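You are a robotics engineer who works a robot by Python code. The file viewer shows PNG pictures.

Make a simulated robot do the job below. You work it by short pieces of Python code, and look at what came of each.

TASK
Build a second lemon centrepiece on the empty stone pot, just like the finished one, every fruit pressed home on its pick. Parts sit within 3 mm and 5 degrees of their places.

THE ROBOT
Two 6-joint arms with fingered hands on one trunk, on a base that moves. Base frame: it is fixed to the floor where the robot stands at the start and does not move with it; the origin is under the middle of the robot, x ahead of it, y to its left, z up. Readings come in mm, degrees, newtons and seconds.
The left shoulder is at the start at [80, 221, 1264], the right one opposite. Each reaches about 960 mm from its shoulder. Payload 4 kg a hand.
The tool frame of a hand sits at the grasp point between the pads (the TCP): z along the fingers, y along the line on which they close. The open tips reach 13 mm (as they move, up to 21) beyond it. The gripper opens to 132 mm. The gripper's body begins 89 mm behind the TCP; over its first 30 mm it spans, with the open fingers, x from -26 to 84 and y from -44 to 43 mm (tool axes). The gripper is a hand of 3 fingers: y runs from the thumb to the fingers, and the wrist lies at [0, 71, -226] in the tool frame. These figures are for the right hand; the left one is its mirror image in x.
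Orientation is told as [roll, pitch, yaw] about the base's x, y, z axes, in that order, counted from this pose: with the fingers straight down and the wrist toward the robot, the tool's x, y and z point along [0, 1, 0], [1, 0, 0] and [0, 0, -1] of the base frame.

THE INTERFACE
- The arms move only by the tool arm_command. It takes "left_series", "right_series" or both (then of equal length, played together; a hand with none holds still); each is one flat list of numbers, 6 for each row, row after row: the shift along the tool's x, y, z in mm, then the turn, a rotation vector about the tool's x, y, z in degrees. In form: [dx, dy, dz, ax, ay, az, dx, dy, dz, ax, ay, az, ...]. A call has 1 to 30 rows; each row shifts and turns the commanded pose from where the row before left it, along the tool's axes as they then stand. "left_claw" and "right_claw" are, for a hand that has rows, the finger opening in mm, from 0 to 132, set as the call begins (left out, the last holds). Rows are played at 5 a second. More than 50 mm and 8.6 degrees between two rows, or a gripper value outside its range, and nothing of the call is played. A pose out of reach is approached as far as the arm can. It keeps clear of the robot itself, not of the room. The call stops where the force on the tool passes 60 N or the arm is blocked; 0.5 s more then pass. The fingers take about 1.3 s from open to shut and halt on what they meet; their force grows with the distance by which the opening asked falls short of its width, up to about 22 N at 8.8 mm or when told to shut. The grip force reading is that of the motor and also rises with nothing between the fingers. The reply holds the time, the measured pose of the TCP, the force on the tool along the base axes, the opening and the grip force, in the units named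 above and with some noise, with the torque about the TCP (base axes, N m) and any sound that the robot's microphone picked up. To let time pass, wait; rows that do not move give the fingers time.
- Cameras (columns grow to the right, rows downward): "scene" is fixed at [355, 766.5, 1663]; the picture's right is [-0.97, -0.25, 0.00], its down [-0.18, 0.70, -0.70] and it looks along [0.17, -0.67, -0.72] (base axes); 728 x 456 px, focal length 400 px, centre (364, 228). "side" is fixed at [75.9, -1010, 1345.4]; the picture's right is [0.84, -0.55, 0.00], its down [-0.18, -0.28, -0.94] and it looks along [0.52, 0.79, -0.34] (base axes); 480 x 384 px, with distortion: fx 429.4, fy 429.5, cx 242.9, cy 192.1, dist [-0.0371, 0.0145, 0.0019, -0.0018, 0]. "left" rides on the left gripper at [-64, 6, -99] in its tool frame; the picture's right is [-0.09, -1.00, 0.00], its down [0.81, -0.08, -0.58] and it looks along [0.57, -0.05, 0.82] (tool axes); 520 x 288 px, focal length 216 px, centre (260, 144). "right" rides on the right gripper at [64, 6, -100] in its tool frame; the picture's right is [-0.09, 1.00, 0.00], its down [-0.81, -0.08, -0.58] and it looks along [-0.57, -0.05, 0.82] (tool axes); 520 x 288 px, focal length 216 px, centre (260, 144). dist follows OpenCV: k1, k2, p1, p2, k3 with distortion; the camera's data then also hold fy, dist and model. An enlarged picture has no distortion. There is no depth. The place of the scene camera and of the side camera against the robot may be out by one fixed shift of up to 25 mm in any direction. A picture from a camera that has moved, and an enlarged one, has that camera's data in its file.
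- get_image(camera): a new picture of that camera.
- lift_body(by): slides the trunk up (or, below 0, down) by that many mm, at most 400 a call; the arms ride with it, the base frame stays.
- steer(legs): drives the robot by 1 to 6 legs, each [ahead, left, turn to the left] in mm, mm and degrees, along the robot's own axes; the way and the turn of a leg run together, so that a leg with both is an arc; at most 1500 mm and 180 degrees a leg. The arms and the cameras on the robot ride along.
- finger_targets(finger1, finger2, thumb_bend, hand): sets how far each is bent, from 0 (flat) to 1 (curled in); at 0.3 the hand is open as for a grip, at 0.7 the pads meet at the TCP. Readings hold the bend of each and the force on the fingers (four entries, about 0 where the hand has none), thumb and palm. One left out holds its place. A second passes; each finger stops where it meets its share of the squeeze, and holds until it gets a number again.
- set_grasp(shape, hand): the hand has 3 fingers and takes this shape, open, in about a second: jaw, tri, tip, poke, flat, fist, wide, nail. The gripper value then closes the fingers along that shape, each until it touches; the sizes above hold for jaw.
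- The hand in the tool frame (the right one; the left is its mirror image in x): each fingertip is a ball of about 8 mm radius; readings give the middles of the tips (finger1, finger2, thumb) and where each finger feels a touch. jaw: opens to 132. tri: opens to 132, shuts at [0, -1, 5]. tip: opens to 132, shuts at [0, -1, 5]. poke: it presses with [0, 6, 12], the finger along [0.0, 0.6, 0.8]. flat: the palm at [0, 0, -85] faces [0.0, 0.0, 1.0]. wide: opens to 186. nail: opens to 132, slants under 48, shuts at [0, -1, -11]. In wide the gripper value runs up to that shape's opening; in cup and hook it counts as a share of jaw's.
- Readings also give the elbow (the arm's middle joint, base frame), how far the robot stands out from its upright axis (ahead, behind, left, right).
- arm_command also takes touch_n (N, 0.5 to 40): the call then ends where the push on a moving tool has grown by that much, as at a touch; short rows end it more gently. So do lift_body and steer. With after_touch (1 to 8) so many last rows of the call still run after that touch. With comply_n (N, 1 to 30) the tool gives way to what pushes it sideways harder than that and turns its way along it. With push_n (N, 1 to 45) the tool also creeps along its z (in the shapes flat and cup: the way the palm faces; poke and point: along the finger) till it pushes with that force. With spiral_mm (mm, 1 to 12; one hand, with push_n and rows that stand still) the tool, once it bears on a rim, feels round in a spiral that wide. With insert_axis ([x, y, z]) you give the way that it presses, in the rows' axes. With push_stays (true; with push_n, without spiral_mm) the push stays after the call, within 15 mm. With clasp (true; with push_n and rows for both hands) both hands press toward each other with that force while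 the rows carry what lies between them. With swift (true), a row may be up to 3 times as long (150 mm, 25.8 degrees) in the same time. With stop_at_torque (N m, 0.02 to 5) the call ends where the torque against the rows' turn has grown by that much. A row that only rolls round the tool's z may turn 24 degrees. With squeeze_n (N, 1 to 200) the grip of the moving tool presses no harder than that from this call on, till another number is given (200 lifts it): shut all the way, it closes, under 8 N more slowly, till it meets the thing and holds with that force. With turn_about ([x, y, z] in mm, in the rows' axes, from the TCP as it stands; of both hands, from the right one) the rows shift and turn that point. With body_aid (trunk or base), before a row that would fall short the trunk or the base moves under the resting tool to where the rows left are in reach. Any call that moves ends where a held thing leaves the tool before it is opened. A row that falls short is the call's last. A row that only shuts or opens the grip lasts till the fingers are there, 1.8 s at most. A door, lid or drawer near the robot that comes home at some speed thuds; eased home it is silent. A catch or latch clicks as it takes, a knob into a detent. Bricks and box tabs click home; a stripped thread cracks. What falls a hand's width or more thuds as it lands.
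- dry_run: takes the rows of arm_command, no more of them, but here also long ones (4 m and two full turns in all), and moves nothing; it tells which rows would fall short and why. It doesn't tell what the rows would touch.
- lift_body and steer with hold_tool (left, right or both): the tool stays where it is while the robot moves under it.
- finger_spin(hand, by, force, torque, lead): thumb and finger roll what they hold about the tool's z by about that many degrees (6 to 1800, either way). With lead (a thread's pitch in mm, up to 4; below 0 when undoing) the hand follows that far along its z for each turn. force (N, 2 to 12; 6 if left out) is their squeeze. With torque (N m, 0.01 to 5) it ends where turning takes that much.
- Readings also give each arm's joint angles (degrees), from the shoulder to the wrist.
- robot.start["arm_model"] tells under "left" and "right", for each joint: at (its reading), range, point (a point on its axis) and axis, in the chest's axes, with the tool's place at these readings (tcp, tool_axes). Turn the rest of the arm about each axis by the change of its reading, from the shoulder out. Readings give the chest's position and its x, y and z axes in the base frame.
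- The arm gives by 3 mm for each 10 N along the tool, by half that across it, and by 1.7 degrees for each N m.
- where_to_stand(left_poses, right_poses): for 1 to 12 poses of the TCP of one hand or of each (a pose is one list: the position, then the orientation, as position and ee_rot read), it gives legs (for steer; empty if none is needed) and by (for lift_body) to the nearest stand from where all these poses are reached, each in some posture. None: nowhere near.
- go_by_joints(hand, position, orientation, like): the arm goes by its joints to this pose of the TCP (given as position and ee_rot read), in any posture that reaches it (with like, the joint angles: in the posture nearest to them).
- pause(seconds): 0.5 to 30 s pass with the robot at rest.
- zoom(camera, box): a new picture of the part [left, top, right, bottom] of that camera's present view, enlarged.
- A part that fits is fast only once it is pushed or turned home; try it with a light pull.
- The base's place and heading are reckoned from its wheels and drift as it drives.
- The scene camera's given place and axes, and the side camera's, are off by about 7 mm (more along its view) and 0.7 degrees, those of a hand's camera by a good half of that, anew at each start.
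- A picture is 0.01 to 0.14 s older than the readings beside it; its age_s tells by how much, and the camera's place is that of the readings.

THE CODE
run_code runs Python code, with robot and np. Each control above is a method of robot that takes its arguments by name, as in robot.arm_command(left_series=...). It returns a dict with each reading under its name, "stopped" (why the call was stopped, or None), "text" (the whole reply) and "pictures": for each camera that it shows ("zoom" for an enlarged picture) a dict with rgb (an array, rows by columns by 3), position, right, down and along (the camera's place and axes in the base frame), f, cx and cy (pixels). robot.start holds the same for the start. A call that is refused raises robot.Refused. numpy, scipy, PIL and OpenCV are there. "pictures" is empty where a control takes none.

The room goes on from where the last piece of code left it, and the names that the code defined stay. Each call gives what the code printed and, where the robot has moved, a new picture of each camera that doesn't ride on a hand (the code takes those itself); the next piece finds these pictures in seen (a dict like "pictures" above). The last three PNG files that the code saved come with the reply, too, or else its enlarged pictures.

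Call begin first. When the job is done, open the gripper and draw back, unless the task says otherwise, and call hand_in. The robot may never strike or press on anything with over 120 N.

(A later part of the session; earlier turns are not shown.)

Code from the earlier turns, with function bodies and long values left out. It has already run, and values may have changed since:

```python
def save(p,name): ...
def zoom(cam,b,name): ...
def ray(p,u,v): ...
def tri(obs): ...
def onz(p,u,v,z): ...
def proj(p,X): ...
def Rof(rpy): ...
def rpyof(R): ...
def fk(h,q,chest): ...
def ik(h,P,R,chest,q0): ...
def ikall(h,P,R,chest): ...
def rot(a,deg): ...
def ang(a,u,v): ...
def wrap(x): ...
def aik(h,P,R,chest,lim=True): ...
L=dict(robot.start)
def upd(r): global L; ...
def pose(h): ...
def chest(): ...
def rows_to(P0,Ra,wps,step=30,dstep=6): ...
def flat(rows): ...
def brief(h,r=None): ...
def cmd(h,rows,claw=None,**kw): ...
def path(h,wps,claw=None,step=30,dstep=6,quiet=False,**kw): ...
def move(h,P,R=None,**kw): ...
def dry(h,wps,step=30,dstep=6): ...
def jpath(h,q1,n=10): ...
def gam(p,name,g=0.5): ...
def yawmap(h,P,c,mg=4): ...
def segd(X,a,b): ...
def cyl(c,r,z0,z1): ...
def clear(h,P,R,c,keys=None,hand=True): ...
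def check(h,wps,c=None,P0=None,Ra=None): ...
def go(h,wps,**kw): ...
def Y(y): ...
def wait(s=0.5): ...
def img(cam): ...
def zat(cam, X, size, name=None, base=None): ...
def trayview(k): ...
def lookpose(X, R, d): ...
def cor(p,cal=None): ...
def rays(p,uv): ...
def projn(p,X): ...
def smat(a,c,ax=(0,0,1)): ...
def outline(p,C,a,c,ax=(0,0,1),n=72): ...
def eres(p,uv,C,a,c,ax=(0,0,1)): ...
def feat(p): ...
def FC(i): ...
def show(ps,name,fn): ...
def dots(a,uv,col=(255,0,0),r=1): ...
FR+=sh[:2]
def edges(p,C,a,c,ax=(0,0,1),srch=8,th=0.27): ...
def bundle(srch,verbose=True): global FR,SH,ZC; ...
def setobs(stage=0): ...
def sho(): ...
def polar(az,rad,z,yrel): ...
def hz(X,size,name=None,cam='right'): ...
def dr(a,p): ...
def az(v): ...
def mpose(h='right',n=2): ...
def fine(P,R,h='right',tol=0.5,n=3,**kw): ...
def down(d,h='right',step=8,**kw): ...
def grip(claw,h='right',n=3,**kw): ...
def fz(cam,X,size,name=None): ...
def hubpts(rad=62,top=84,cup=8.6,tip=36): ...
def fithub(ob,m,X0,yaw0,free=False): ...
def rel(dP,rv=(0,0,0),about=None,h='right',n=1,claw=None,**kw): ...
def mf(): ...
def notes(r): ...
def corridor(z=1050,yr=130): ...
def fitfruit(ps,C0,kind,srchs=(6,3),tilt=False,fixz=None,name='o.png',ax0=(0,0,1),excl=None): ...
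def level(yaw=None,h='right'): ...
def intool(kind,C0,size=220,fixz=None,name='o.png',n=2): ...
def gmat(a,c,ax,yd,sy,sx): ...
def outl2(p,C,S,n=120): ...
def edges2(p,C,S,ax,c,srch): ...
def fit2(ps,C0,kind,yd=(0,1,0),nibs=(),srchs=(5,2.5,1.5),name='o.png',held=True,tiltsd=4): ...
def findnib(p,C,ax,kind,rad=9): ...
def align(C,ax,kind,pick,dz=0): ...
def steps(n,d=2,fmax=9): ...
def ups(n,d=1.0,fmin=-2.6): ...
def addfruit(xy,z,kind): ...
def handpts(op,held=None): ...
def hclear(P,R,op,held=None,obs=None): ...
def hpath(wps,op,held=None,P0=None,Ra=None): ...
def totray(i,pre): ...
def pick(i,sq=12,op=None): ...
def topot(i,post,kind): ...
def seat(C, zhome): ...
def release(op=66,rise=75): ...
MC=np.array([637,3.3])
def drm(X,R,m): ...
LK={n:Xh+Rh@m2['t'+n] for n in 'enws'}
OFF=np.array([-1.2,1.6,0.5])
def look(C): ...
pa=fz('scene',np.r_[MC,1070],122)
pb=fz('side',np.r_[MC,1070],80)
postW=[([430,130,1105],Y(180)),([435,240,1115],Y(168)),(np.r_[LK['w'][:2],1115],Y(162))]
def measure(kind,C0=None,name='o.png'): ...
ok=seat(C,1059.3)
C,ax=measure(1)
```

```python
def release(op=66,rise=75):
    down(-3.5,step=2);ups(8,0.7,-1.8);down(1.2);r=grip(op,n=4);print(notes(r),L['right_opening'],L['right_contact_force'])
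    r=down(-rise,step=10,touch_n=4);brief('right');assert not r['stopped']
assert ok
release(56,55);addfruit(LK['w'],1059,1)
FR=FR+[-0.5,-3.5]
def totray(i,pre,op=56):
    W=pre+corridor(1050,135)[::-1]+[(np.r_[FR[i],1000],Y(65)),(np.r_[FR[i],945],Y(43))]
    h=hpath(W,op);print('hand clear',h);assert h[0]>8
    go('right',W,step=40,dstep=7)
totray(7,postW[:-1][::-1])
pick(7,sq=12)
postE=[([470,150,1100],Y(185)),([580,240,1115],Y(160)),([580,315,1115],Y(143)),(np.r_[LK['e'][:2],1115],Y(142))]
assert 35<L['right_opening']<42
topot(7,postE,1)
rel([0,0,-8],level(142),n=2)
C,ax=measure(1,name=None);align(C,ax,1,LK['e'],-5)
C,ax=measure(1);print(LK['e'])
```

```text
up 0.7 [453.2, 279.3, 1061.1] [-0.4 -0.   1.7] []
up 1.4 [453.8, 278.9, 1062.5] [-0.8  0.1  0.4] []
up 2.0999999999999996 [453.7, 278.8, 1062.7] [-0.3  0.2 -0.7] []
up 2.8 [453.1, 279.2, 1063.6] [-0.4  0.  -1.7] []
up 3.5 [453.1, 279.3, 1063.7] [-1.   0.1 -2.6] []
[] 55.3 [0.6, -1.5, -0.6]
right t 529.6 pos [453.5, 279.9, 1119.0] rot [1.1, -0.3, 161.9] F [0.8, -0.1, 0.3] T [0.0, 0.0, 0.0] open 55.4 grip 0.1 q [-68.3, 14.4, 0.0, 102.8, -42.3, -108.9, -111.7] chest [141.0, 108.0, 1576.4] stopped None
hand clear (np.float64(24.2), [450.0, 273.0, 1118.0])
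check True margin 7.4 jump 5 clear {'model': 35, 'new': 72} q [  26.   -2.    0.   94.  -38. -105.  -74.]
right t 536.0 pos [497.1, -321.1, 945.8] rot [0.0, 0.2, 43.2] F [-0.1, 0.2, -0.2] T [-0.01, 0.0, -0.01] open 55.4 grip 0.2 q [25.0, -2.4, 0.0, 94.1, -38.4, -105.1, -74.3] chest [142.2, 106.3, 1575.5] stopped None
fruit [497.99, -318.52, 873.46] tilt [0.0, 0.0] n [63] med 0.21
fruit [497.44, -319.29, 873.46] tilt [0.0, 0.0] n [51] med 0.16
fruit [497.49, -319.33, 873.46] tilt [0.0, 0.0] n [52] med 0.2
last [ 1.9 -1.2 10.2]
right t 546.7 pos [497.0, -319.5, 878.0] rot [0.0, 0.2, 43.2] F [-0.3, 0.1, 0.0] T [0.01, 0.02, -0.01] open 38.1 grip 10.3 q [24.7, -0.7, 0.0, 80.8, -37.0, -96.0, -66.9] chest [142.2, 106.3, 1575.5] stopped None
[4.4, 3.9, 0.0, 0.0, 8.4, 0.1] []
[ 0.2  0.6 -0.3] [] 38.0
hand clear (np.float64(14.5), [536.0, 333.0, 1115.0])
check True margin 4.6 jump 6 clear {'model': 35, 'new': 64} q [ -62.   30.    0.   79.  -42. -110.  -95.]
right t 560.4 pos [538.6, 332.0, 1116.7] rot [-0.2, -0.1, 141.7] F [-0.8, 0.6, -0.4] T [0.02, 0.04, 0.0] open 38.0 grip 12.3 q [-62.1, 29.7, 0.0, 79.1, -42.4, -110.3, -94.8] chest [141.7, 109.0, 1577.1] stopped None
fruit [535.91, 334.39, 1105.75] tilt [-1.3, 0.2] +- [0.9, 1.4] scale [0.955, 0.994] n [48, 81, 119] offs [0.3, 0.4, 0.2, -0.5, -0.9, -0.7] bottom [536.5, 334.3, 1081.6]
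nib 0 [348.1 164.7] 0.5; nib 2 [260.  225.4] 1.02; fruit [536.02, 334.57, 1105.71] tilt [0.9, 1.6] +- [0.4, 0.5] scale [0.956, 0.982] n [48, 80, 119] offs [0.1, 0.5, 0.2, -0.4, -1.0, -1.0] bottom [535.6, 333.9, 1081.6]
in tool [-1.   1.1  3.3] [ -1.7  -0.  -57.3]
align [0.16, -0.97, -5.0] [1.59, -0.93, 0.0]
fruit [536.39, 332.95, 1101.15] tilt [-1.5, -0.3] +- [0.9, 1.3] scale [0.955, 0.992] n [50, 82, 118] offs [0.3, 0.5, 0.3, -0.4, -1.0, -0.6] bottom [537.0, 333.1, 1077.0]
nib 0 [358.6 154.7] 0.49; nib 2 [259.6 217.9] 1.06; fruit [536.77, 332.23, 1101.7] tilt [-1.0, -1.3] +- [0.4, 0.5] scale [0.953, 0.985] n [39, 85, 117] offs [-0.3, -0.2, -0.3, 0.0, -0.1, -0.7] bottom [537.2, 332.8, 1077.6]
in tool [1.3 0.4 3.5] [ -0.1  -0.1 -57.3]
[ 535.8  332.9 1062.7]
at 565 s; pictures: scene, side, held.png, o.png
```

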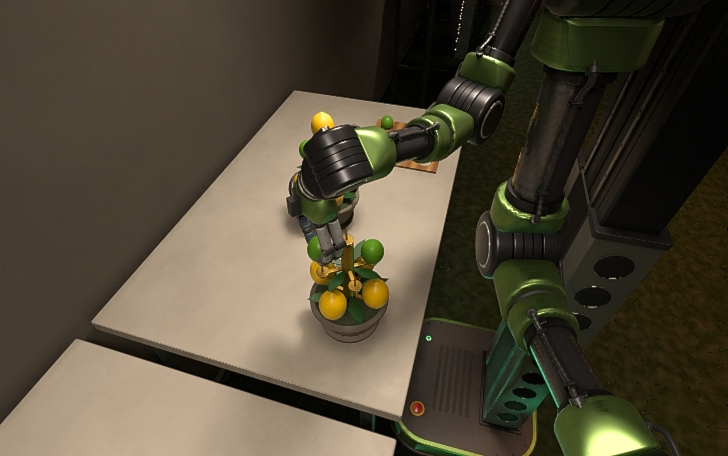

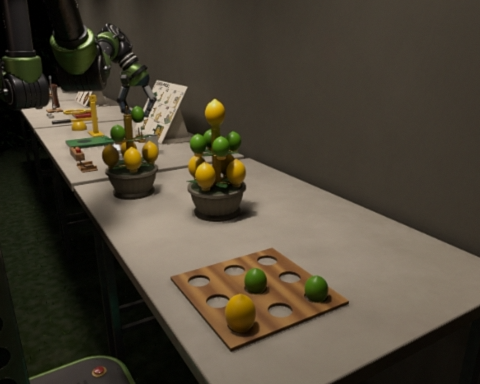

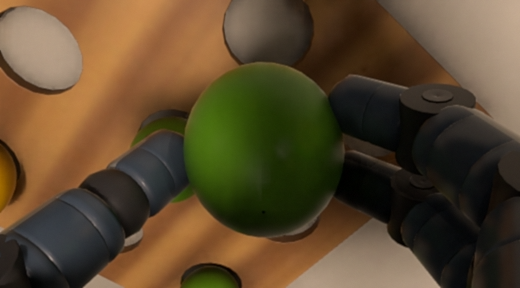

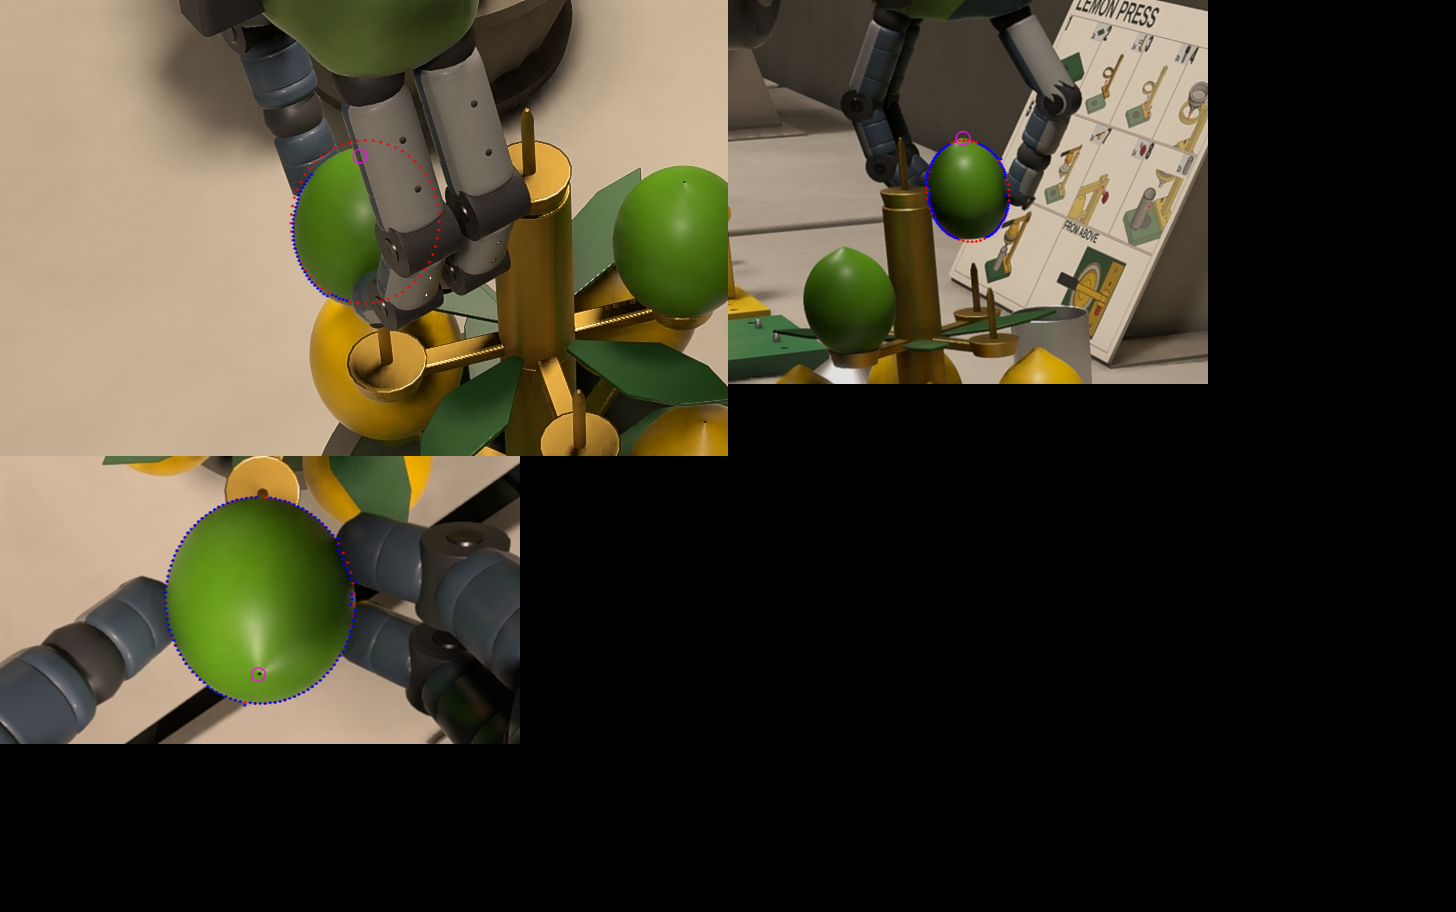

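```python
def measure(kind,C0=None,name='o.png',use=(0,2)):
    wait();P,R=pose('right');C=P+R@[0.5,0,4.5] if C0 is None else C0;ps=look(C);C=C+OFF
    C,ax=fit2(ps,C,kind,R[:,1],name=None,tiltsd=2);nb=[]
    for k in use:
        uv,s=findnib(ps[k],C,ax,kind,9 if k==0 else 14);print('nib',k,uv,round(float(s),2),end='; ')
        if s>(0.4 if kind==0 else 0.24): nb.append((k,uv))
    C,ax=fit2(ps,C,kind,R[:,1],nibs=nb,srchs=(3,1.5),name=name,tiltsd=2);print('in tool',R.T@(C-P-OFF),R.T@ax*57.3)
    return C,ax
C,ax=measure(1,name=None,use=(2,));align(C,ax,1,LK['e'],0)
C,ax=measure(1,name=None,use=(2,))
B=C-ax*24;assert np.linalg.norm((B-LK['e'])[:2])<1.5
ok=seat(C,1059.3)
C,ax=measure(1,use=(2,))
```

```text
fruit [536.32, 332.94, 1101.16] tilt [-1.4, -0.3] +- [0.9, 1.3] scale [0.955, 0.992] n [51, 83, 118] offs [0.2, 0.4, 0.2, -0.4, -0.9, -0.6] bottom [536.9, 333.1, 1077.0]
nib 2 [259.9 216. ] 0.95; fruit [536.3, 332.91, 1101.15] tilt [-1.5, -1.0] +- [0.6, 0.7] scale [0.956, 0.993] n [51, 84, 118] offs [0.3, 0.4, 0.2, -0.4, -0.9, -0.5] bottom [536.9, 333.3, 1077.0]
in tool [0.9 1.2 4. ] [  0.    0.6 -57.3]
align [-1.15, -0.39, 0.0] [-0.96, 1.54, 0.0]
fruit [535.76, 333.53, 1101.6] tilt [-0.5, 0.3] +- [0.9, 1.3] scale [0.954, 0.989] n [47, 81, 120] offs [0.5, 0.3, 0.3, -0.2, -0.5, 1.0] bottom [536.0, 333.4, 1077.5]
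nib 2 [264.9 229. ] 0.95; fruit [535.75, 333.51, 1101.59] tilt [-0.3, -0.1] +- [0.6, 0.7] scale [0.954, 0.99] n [47, 81, 120] offs [0.5, 0.3, 0.3, -0.2, -0.5, 1.0] bottom [535.9, 333.6, 1077.5]
in tool [-0.5  1.7  3.4] [  0.3   0.7 -57.3]
-39.8 [0.1, 0.6, -0.6]  | -37.3 [-0.1, -0.3, -0.5]  | -34.8 [-0.4, 0.0, -0.7]  | -32.3 [-0.0, -0.2, -0.5]  | -29.8 [-0.1, -0.1, -0.6]  | -27.3 [0.1, 0.2, -0.6]  | -24.8 [0.0, -0.0, -0.5]  | -22.3 [-0.1, 0.2, -0.6]  | -19.8 [0.3, 0.2, -0.8]  | -17.3 [0.6, -0.2, -0.5]  | -14.8 [-0.2, 0.3, -0.5]  | -12.3 [0.1, -0.3, -0.6]  | -9.8 [-0.1, -0.1, -0.4]  | -7.3 [0.5, -0.0, -0.6]  | -4.8 [0.1, -0.0, -0.6]  | -2.3 [-0.0, -0.2, -0.5]  | -1.1 [0.9, -0.7, -0.5]  | 0.1 [-0.3, 0.3, -0.3]  | 1.3 [0.8, 0.4, 1.2]  | 2.5 [0.5, 1.1, 3.4] ['heard: snap'] | 3.7 [-0.0, -0.2, 6.0]  | 4.9 [1.2, -0.6, 8.1]  | 
snap True
fruit [535.21, 331.93, 1059.3] tilt [-0.3, 0.6] +- [1.0, 1.5] scale [0.949, 0.995] n [49, 63, 97] offs [0.2, 0.0, 0.0, -0.0, -0.4, 0.4] bottom [535.4, 331.7, 1035.2]
nib 2 [257.4 224.8] 1.03; fruit [535.18, 332.0, 1059.26] tilt [0.5, 0.7] +- [0.6, 0.7] scale [0.95, 0.994] n [49, 63, 97] offs [0.2, 0.1, 0.1, -0.1, -0.5, 0.4] bottom [535.0, 331.7, 1035.1]
in tool [1.4 0.4 2.9] [ -0.9   0.4 -57.3]
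at 587 s; pictures: scene, side, o.png
```

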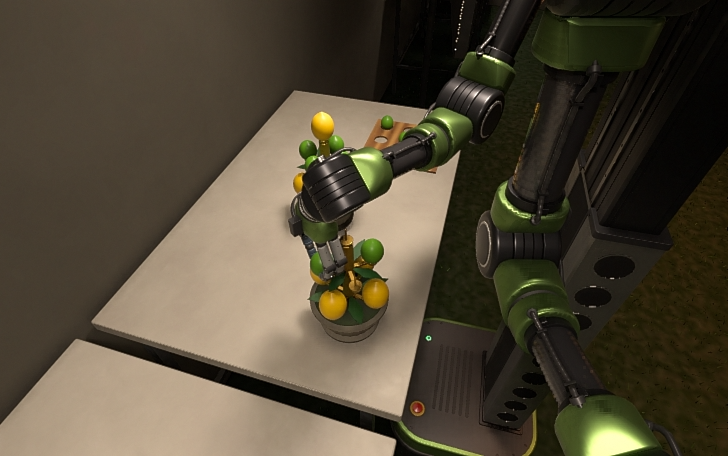

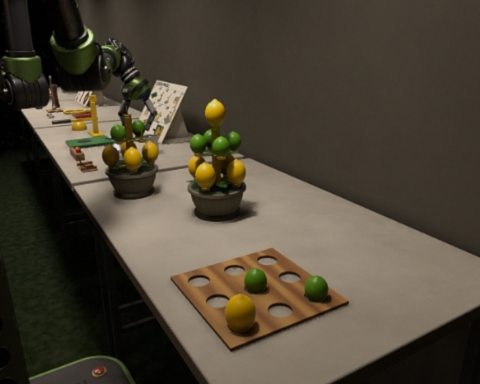

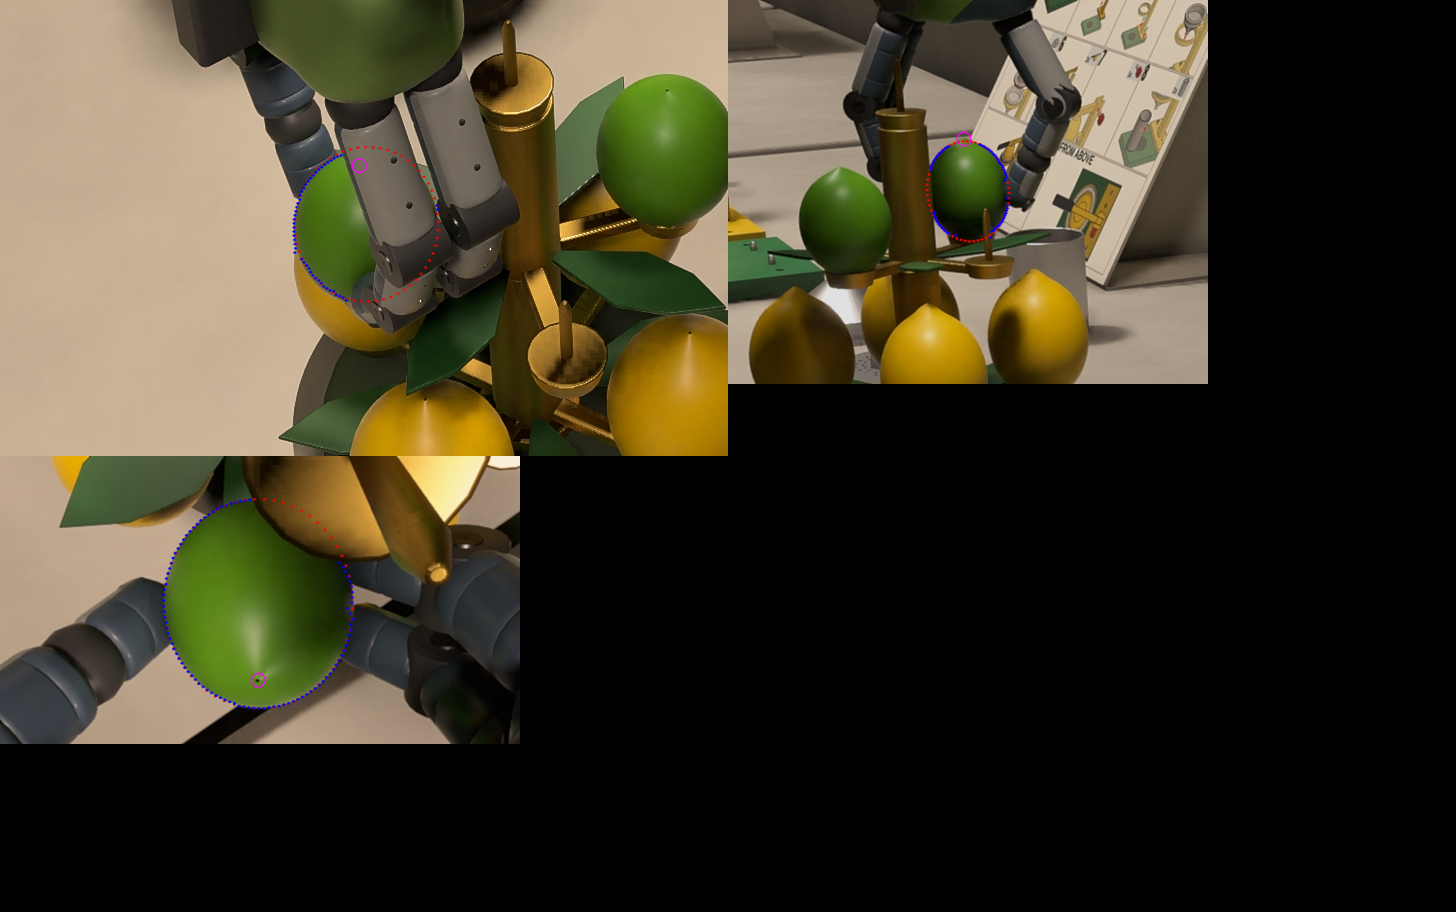

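```python
assert ok
release(56,54);addfruit(LK['e'],1059,1)
print([(y,round(hclear(np.r_[LK['n'][:2],1063],Y(y),56),1)) for y in (200,205,210,215)])
totray(4,postE[:-1][::-1])
pick(4,sq=12)
assert 35<L['right_opening']<42
postN=[([400,150,1100],Y(190)),([380,300,1120],Y(205)),([430,390,1120],Y(208)),(np.r_[LK['n'][:2],1115],Y(208))]
topot(4,postN,1)
rel([0,0,-8],level(208),n=2)
C,ax=measure(1,name=None,use=(2,));align(C,ax,1,LK['n'],-5)
C,ax=measure(1,use=(2,));print(LK['n'])
```

```text
up 0.7 [538.0, 330.0, 1062.9] [ 1.6 -0.1  2.5] []
up 1.4 [538.0, 330.4, 1063.3] [ 0.5 -0.9  0.9] []
up 2.0999999999999996 [537.8, 330.3, 1063.4] [ 1.3 -0.1 -0.6] []
up 2.8 [538.1, 330.1, 1063.4] [-0.1 -0.3 -0.7] []
up 3.5 [538.0, 329.9, 1063.6] [-0.5 -1.1 -1.8] []
[] 56.0 [0.3, -0.7, 0.4]
right t 597.1 pos [537.6, 329.6, 1116.0] rot [-0.1, -0.7, 142.0] F [0.0, -0.5, 0.2] T [0.0, 0.01, 0.04] open 56.0 grip 0.0 q [-61.9, 29.4, 0.0, 79.7, -41.9, -110.5, -95.1] chest [141.8, 109.5, 1574.6] stopped None
[(200, np.float64(10.0)), (205, np.float64(11.9)), (210, np.float64(8.3)), (215, np.float64(4.9))]
hand clear (np.float64(14.5), [573.0, 317.0, 1115.0])
check True margin 6.5 jump 5 clear {'model': 35, 'new': 71} q [ 37.   4.   0.  87. -40. -97. -83.]
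right t 605.7 pos [495.2, -403.2, 945.3] rot [0.2, -0.3, 42.9] F [1.5, -0.2, -0.6] T [-0.01, -0.03, 0.02] open 55.9 grip 0.0 q [35.9, 3.7, 0.0, 87.3, -39.3, -97.8, -82.2] chest [141.7, 105.6, 1575.9] stopped None
fruit [493.84, -404.28, 873.46] tilt [0.0, 0.0] n [72] med 0.17
fruit [493.84, -404.02, 873.46] tilt [0.0, 0.0] n [57] med 0.11
fruit [493.83, -404.07, 873.46] tilt [0.0, 0.0] n [55] med 0.12
last [-0.   0.7  9.9]
right t 616.8 pos [493.9, -405.7, 880.4] rot [-0.3, 0.0, 42.9] F [0.9, -0.3, -1.2] T [0.03, -0.02, 0.0] open 39.4 grip 8.4 q [36.1, 5.8, 0.0, 73.4, -39.3, -88.2, -74.8] chest [141.7, 105.7, 1575.8] stopped None
[3.6, 3.2, 0.0, 0.0, 6.8, 0.0] []
[-0.1 -0.2 -0.6] [] 39.4
hand clear (np.float64(14.2), [467.0, 349.0, 1115.0])
check True margin 14.5 jump 5 clear {'model': 35, 'new': 64} q [ -67.   17.    0.   99.  -24.  -83. -145.]
right t 631.5 pos [462.8, 348.3, 1115.0] rot [-0.1, -0.1, -151.9] F [-0.9, -0.2, -0.8] T [0.01, 0.03, -0.01] open 38.3 grip 11.9 q [-67.4, 16.2, 0.0, 99.5, -23.9, -83.2, -145.1] chest [141.5, 107.5, 1575.9] stopped None
fruit [463.85, 349.02, 1102.54] tilt [-0.7, -0.4] +- [0.8, 0.9] scale [0.958, 0.985] n [84, 70, 118] offs [0.0, 0.2, 0.0, -0.2, 0.3, -0.2] bottom [464.1, 349.2, 1078.4]
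nib 2 [259.6 210.6] 1.07; fruit [463.83, 349.03, 1102.49] tilt [-0.2, -0.2] +- [0.5, 0.6] scale [0.958, 0.986] n [84, 71, 118] offs [0.0, 0.1, 0.1, -0.2, 0.3, -0.1] bottom [463.9, 349.1, 1078.4]
in tool [2.2 0.3 4.7] [ -0.    0.3 -57.3]
align [3.02, -0.16, -5.0] [-0.18, 0.17, 0.0]
fruit [467.17, 348.05, 1096.79] tilt [-0.4, -0.6] +- [0.8, 0.9] scale [0.961, 0.99] n [84, 68, 119] offs [0.0, 0.2, 0.0, -0.2, 0.2, -0.7] bottom [467.3, 348.3, 1072.7]
nib 2 [261.  213.6] 0.97; fruit [467.16, 348.09, 1096.79] tilt [0.0, -0.1] +- [0.5, 0.6] scale [0.961, 0.989] n [84, 66, 118] offs [0.0, 0.1, 0.0, -0.3, 0.2, -0.8] bottom [467.1, 348.1, 1072.7]
in tool [0.8 0.7 4.3] [  0.1   0.3 -57.3]
[ 466.9  348.9 1062.7]
at 637 s; pictures: scene, side, held.png, o.png
```

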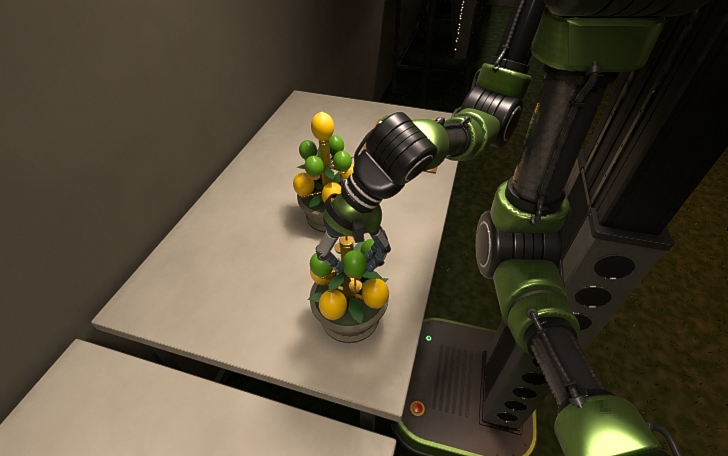

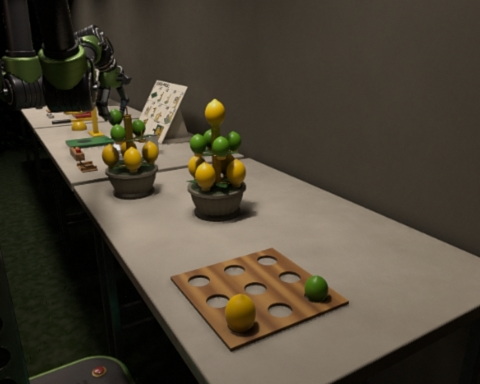

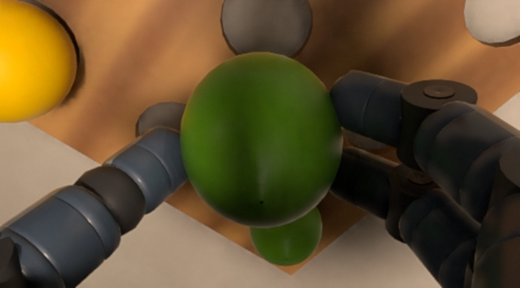

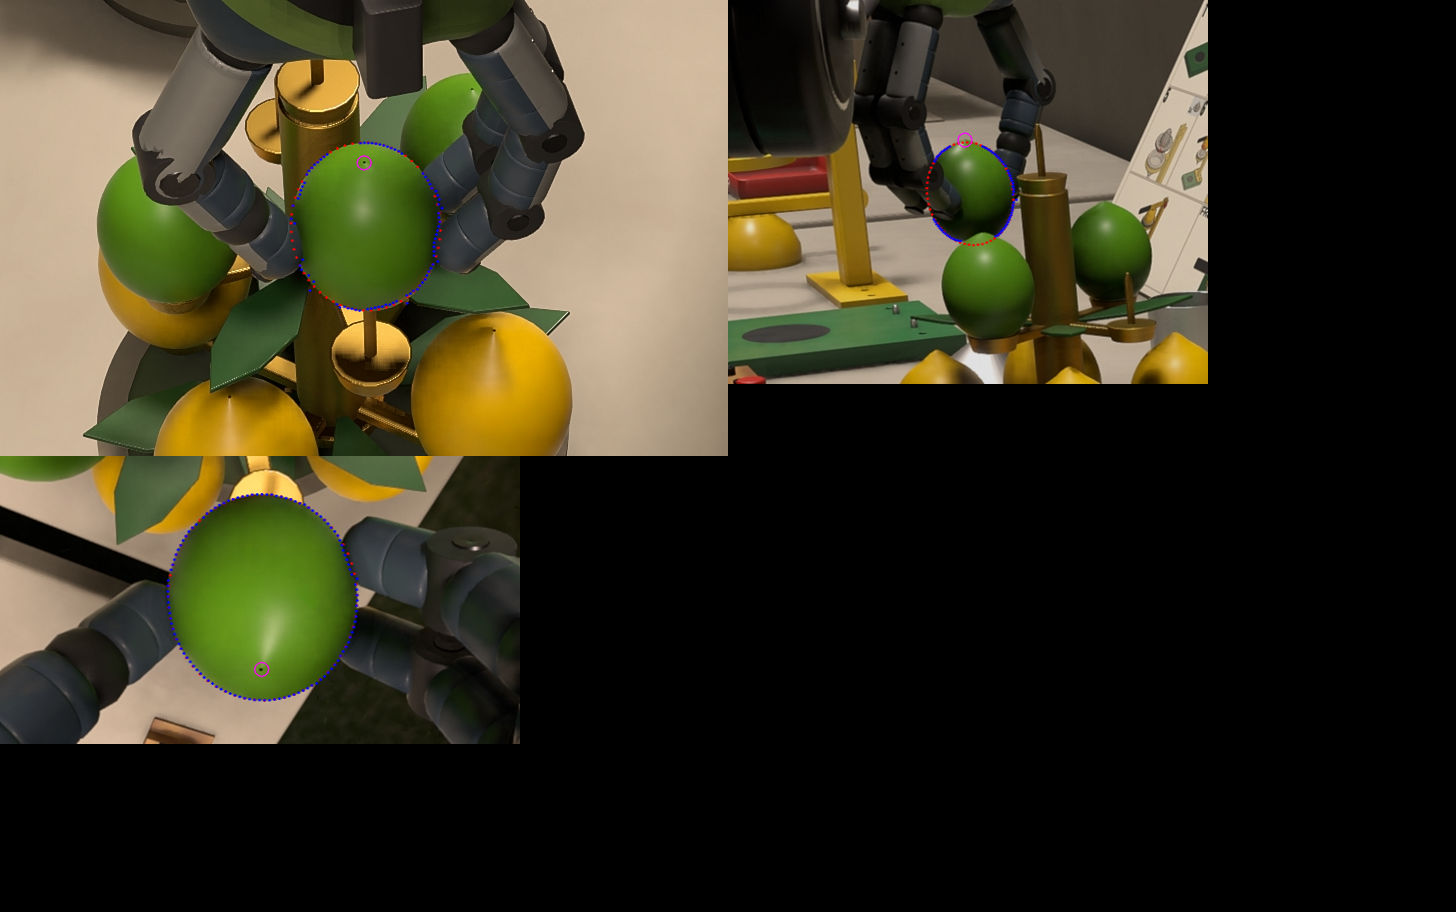

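```python
rel([-0.2,0.6,0],[0,0,-3],about=C)
C,ax=measure(1,name=None)
B=C-ax*24;print(B-LK['n']);assert np.linalg.norm((B-LK['n'])[:2])<1.8
rel(np.r_[(LK['n']-B)[:2]*.7,0])
ok=seat(C,1059.3)
C,ax=measure(1)
assert ok
release(54,56);addfruit(LK['n'],1059,1)
print([(y,round(hclear(np.r_[LK['s'][:2],1063],Y(y),54),1)) for y in (205,210,215,220)])
totray(2,postN[:-1][::-1],54)
pick(2,sq=12)
```

```text
fruit [466.08, 349.13, 1097.2] tilt [-0.2, -1.0] +- [0.8, 0.9] scale [0.959, 0.99] n [84, 66, 119] offs [0.1, 0.0, 0.1, -0.2, -0.0, -0.2] bottom [466.2, 349.5, 1073.1]
nib 0 [359.3 162.1] 0.71; nib 2 [253.4 211.6] 1.1; fruit [466.09, 349.11, 1097.2] tilt [0.2, -0.3] +- [0.4, 0.5] scale [0.959, 0.989] n [85, 64, 118] offs [0.1, -0.0, 0.1, -0.2, -0.0, -0.1] bottom [466.0, 349.2, 1073.1]
in tool [ 1.7 -0.9  5.2] [  0.4   0.4 -57.3]
[-0.9  0.3 10.5]
-35.4 [-0.3, 0.3, -1.1]  | -32.9 [0.1, -0.1, -0.2]  | -30.4 [0.4, 0.1, -0.6]  | -27.9 [0.2, -0.0, -0.3]  | -25.4 [-0.0, 0.3, -0.4]  | -22.9 [0.0, 0.1, -0.4]  | -20.4 [-0.2, -0.2, -0.6]  | -17.9 [0.1, -0.0, -0.2]  | -15.4 [-0.1, 0.1, -1.0]  | -12.9 [0.2, -0.5, -0.8]  | -10.4 [-0.3, -0.4, -0.6]  | -7.9 [0.4, 0.4, -0.5]  | -5.4 [0.4, 0.6, -0.7]  | -2.9 [0.2, 0.1, -0.8]  | -1.7 [-0.1, 0.3, -0.3]  | -0.5 [-0.2, 0.4, -0.5]  | 0.7 [-0.4, 0.6, 1.0]  | 1.9 [-0.0, 1.1, 3.6] ['heard: snap'] | 3.1 [-0.2, -0.2, 7.0]  | 
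snap True
fruit [466.95, 348.86, 1059.15] tilt [-1.3, -0.2] +- [1.2, 1.1] scale [0.954, 0.978] n [60, 42, 97] offs [-0.1, -0.0, 0.1, -0.2, 1.0, -0.3] bottom [467.5, 349.0, 1035.0]
nib 0 [366.6 163.5] 0.9; nib 2 [268.7 214.1] 1.0; fruit [466.89, 348.87, 1059.11] tilt [-0.6, 0.7] +- [0.5, 0.5] scale [0.954, 0.976] n [61, 42, 96] offs [-0.2, -0.1, 0.1, -0.2, 1.0, -0.3] bottom [467.1, 348.6, 1035.0]
in tool [2.2 1.5 3.8] [ -0.8   0.6 -57.3]
up 0.7 [467.3, 348.5, 1063.3] [0.2 0.3 0.1] []
up 1.4 [467.3, 348.4, 1063.5] [-0.3  0.2 -0.8] []
up 2.0999999999999996 [467.7, 348.6, 1064.8] [-0.2 -0.1 -2.4] []
[] 53.6 [-0.1, 0.6, 0.6]
right t 664.1 pos [467.3, 347.8, 1119.1] rot [0.0, -0.4, -154.8] F [0.5, -0.1, -0.2] T [0.04, 0.0, 0.01] open 53.6 grip 0.1 q [-67.3, 17.1, 0.0, 99.1, -25.2, -85.0, -143.2] chest [140.6, 108.5, 1576.1] stopped None
[(205, np.float64(2.9)), (210, np.float64(5.9)), (215, np.float64(9.3)), (220, np.float64(12.8))]
hand clear (np.float64(26.0), [386.0, 255.0, 1114.0])
check True margin 14.5 jump 6 clear {'model': 36, 'new': 74} q [ 39.  25.   0.  58. -40. -90. -79.]
right t 673.2 pos [573.4, -492.3, 946.2] rot [0.1, 0.1, 42.8] F [-0.5, 1.0, 1.5] T [0.01, 0.04, 0.0] open 53.6 grip 0.0 q [38.5, 23.8, 0.0, 59.8, -39.5, -90.5, -79.5] chest [142.7, 104.7, 1575.9] stopped None
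fruit [575.48, -491.62, 873.45] tilt [0.0, 0.0] n [45] med 0.18
fruit [575.0, -490.81, 873.45] tilt [0.0, 0.0] n [51] med 0.14
fruit [574.95, -490.73, 873.45] tilt [0.0, 0.0] n [46] med 0.11
last [ 1.  -0.6 10. ]
right t 684.1 pos [573.9, -491.0, 879.4] rot [0.0, 0.0, 42.8] F [0.2, -0.3, -0.7] T [-0.03, -0.01, 0.03] open 38.2 grip 11.4 q [38.4, 29.6, 0.0, 38.6, -40.4, -78.6, -69.5] chest [142.7, 104.7, 1575.9] stopped None
[4.8, 5.3, 0.0, 0.0, 10.3, 0.0] []
[-0.2 -0.4 -0.4] [] 38.2
at 688 s; pictures: scene, side, o.png, held.png
```

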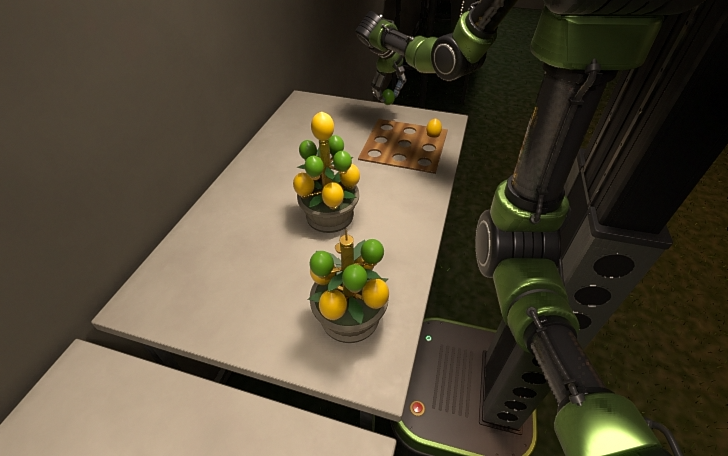

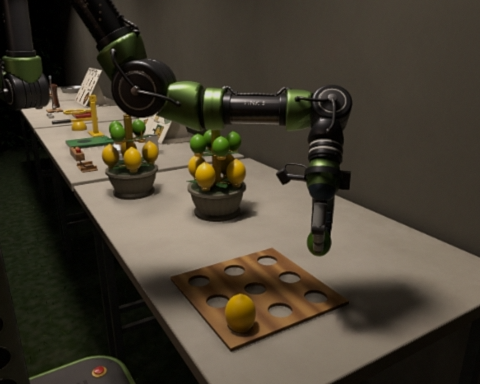

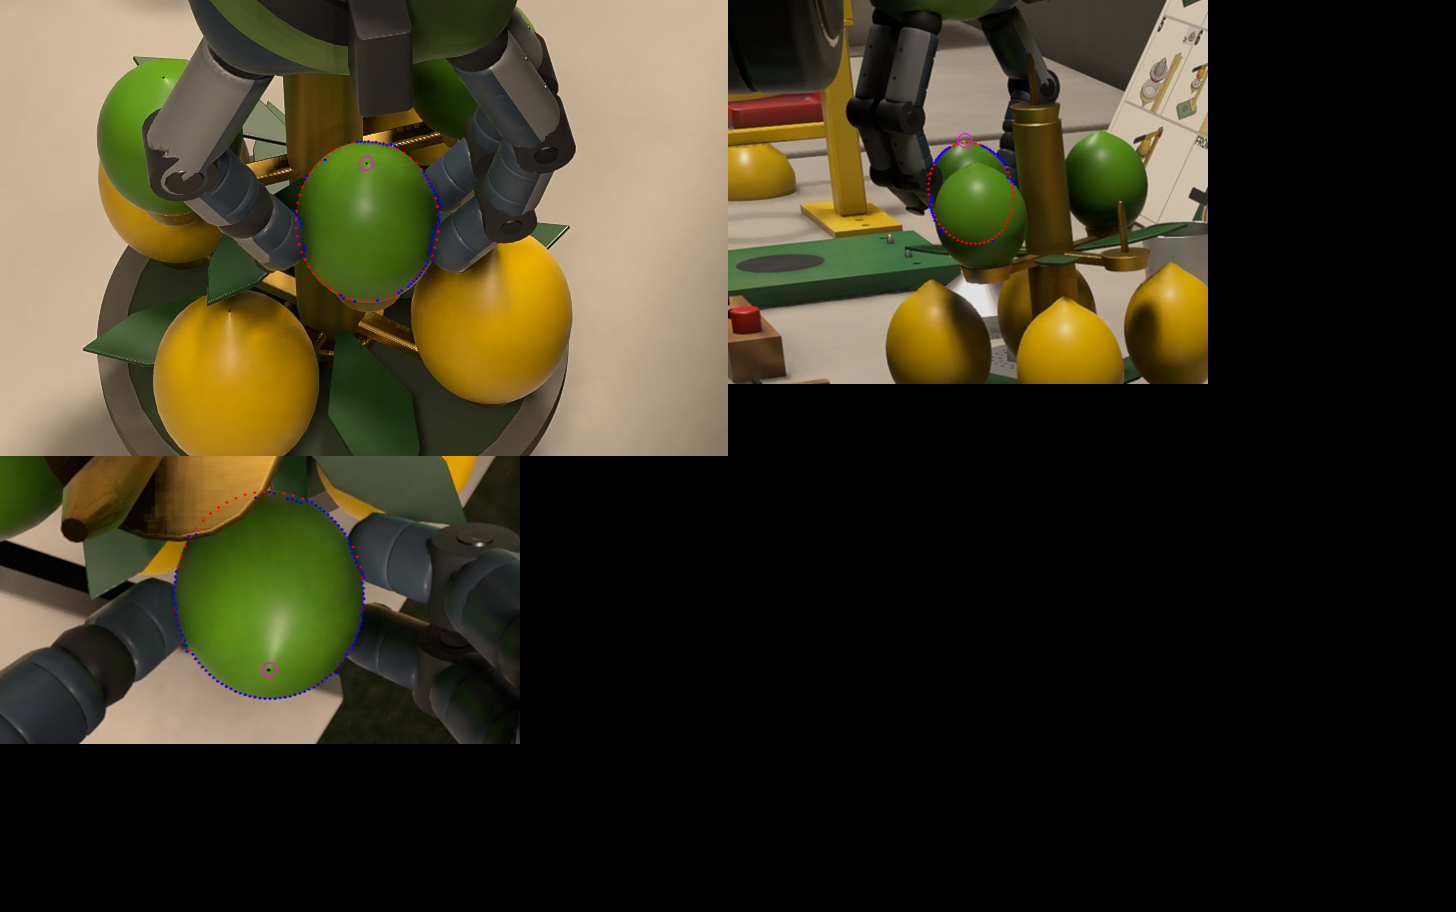

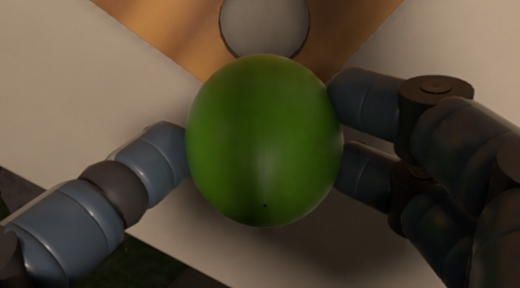

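```python
postS=[([470,150,1105],Y(195)),([535,215,1115],Y(212)),(np.r_[LK['s'][:2],1115],Y(216))]
topot(2,postS,1)
rel([0,0,-8],level(216),n=2)
C,ax=measure(1,name=None,use=(2,));align(C,ax,1,LK['s'],-5)
C,ax=measure(1,use=(2,),name='o1.png')
B=C-ax*24;print(B-LK['s']);assert np.linalg.norm((B-LK['s'])[:2])<1.8 and np.degrees(np.linalg.norm(ax[:2]))<2
rel(np.r_[(LK['s']-B)[:2]*.7,0])
ok=seat(C,1059.3)
C,ax=measure(1,use=(2,))
```

```text
hand clear (np.float64(14.6), [520.0, 264.0, 1115.0])
check True margin 7.1 jump 6 clear {'model': 35, 'new': 64} q [ -54.    9.    0.  109.  -12.  -80. -164.]
right t 697.4 pos [514.8, 264.5, 1112.7] rot [0.3, -0.1, -143.7] F [-0.7, -0.4, -0.2] T [-0.02, 0.02, 0.0] open 38.3 grip 12.3 q [-55.2, 8.6, 0.0, 109.5, -12.3, -79.8, -163.5] chest [140.2, 107.3, 1575.8] stopped None
fruit [514.84, 266.27, 1098.98] tilt [1.7, -0.7] +- [0.9, 1.1] scale [0.951, 0.995] n [95, 43, 88] offs [0.3, 0.3, 0.5, -0.3, 0.4, 0.2] bottom [514.1, 266.6, 1074.9]
nib 2 [261.1 216.5] 0.91; fruit [514.86, 266.27, 1098.99] tilt [0.7, -1.0] +- [0.6, 0.7] scale [0.95, 0.996] n [97, 43, 89] offs [0.3, 0.3, 0.5, -0.3, 0.4, 0.3] bottom [514.6, 266.7, 1074.9]
in tool [-0.1  0.1  6.2] [  1.1  -0.1 -57.3]
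align [5.21, -2.63, -5.0] [-0.97, -0.7, 0.0]
fruit [519.32, 263.27, 1094.25] tilt [2.0, -1.6] +- [0.8, 1.0] scale [0.946, 0.988] n [99, 49, 95] offs [0.3, 0.4, 0.3, -0.5, 0.2, -0.6] bottom [518.5, 263.9, 1070.2]
nib 2 [255.2 211. ] 0.83; fruit [519.33, 263.49, 1094.35] tilt [0.2, -0.7] +- [0.6, 0.6] scale [0.947, 0.987] n [98, 50, 93] offs [0.3, 0.3, 0.4, -0.6, 0.3, -0.8] bottom [519.3, 263.8, 1070.2]
in tool [ 0.5 -1.2  5.9] [  1.8   0.1 -57.3]
[-0.5 -0.3  7.8]
-32.5 [0.1, 0.3, -0.4]  | -30.0 [0.1, -0.0, -0.7]  | -27.5 [-0.0, -0.1, -0.3]  | -25.0 [0.1, -0.3, -0.5]  | -22.5 [-0.1, 0.0, -0.4]  | -20.0 [0.1, 0.3, -0.3]  | -17.5 [-0.5, 0.0, -0.3]  | -15.0 [-0.5, -0.2, -0.4]  | -12.5 [-0.5, -0.2, -0.6]  | -10.0 [-0.7, -0.2, -0.3]  | -7.5 [-0.3, -0.8, -0.6]  | -5.0 [0.0, -0.6, -0.3]  | -2.5 [0.1, -0.3, -0.2]  | -1.3 [-0.4, -0.1, -0.6]  | -0.1 [0.0, 0.3, -0.2]  | 1.1 [0.3, 0.2, 1.8] ['heard: snap'] | 2.3 [-0.2, -0.2, 3.4]  | 3.5 [0.1, -0.4, 5.3]  | 4.7 [-0.1, -0.7, 7.2]  | 
snap True
fruit [519.61, 263.86, 1058.75] tilt [1.5, -0.8] +- [0.9, 1.0] scale [0.952, 0.99] n [77, 56, 87] offs [0.1, 0.1, 0.3, -0.3, 0.9, 0.1] bottom [519.0, 264.2, 1034.6]
nib 2 [262.1 224.6] 0.99; fruit [519.63, 263.82, 1058.8] tilt [0.6, -0.6] +- [0.6, 0.7] scale [0.951, 0.988] n [78, 58, 85] offs [0.1, 0.1, 0.3, -0.3, 0.9, 0.1] bottom [519.4, 264.1, 1034.7]
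in tool [-1.1 -0.1  3.4] [  2.   -0.3 -57.3]
at 720 s; pictures: scene, side, o1.png, o.png
```

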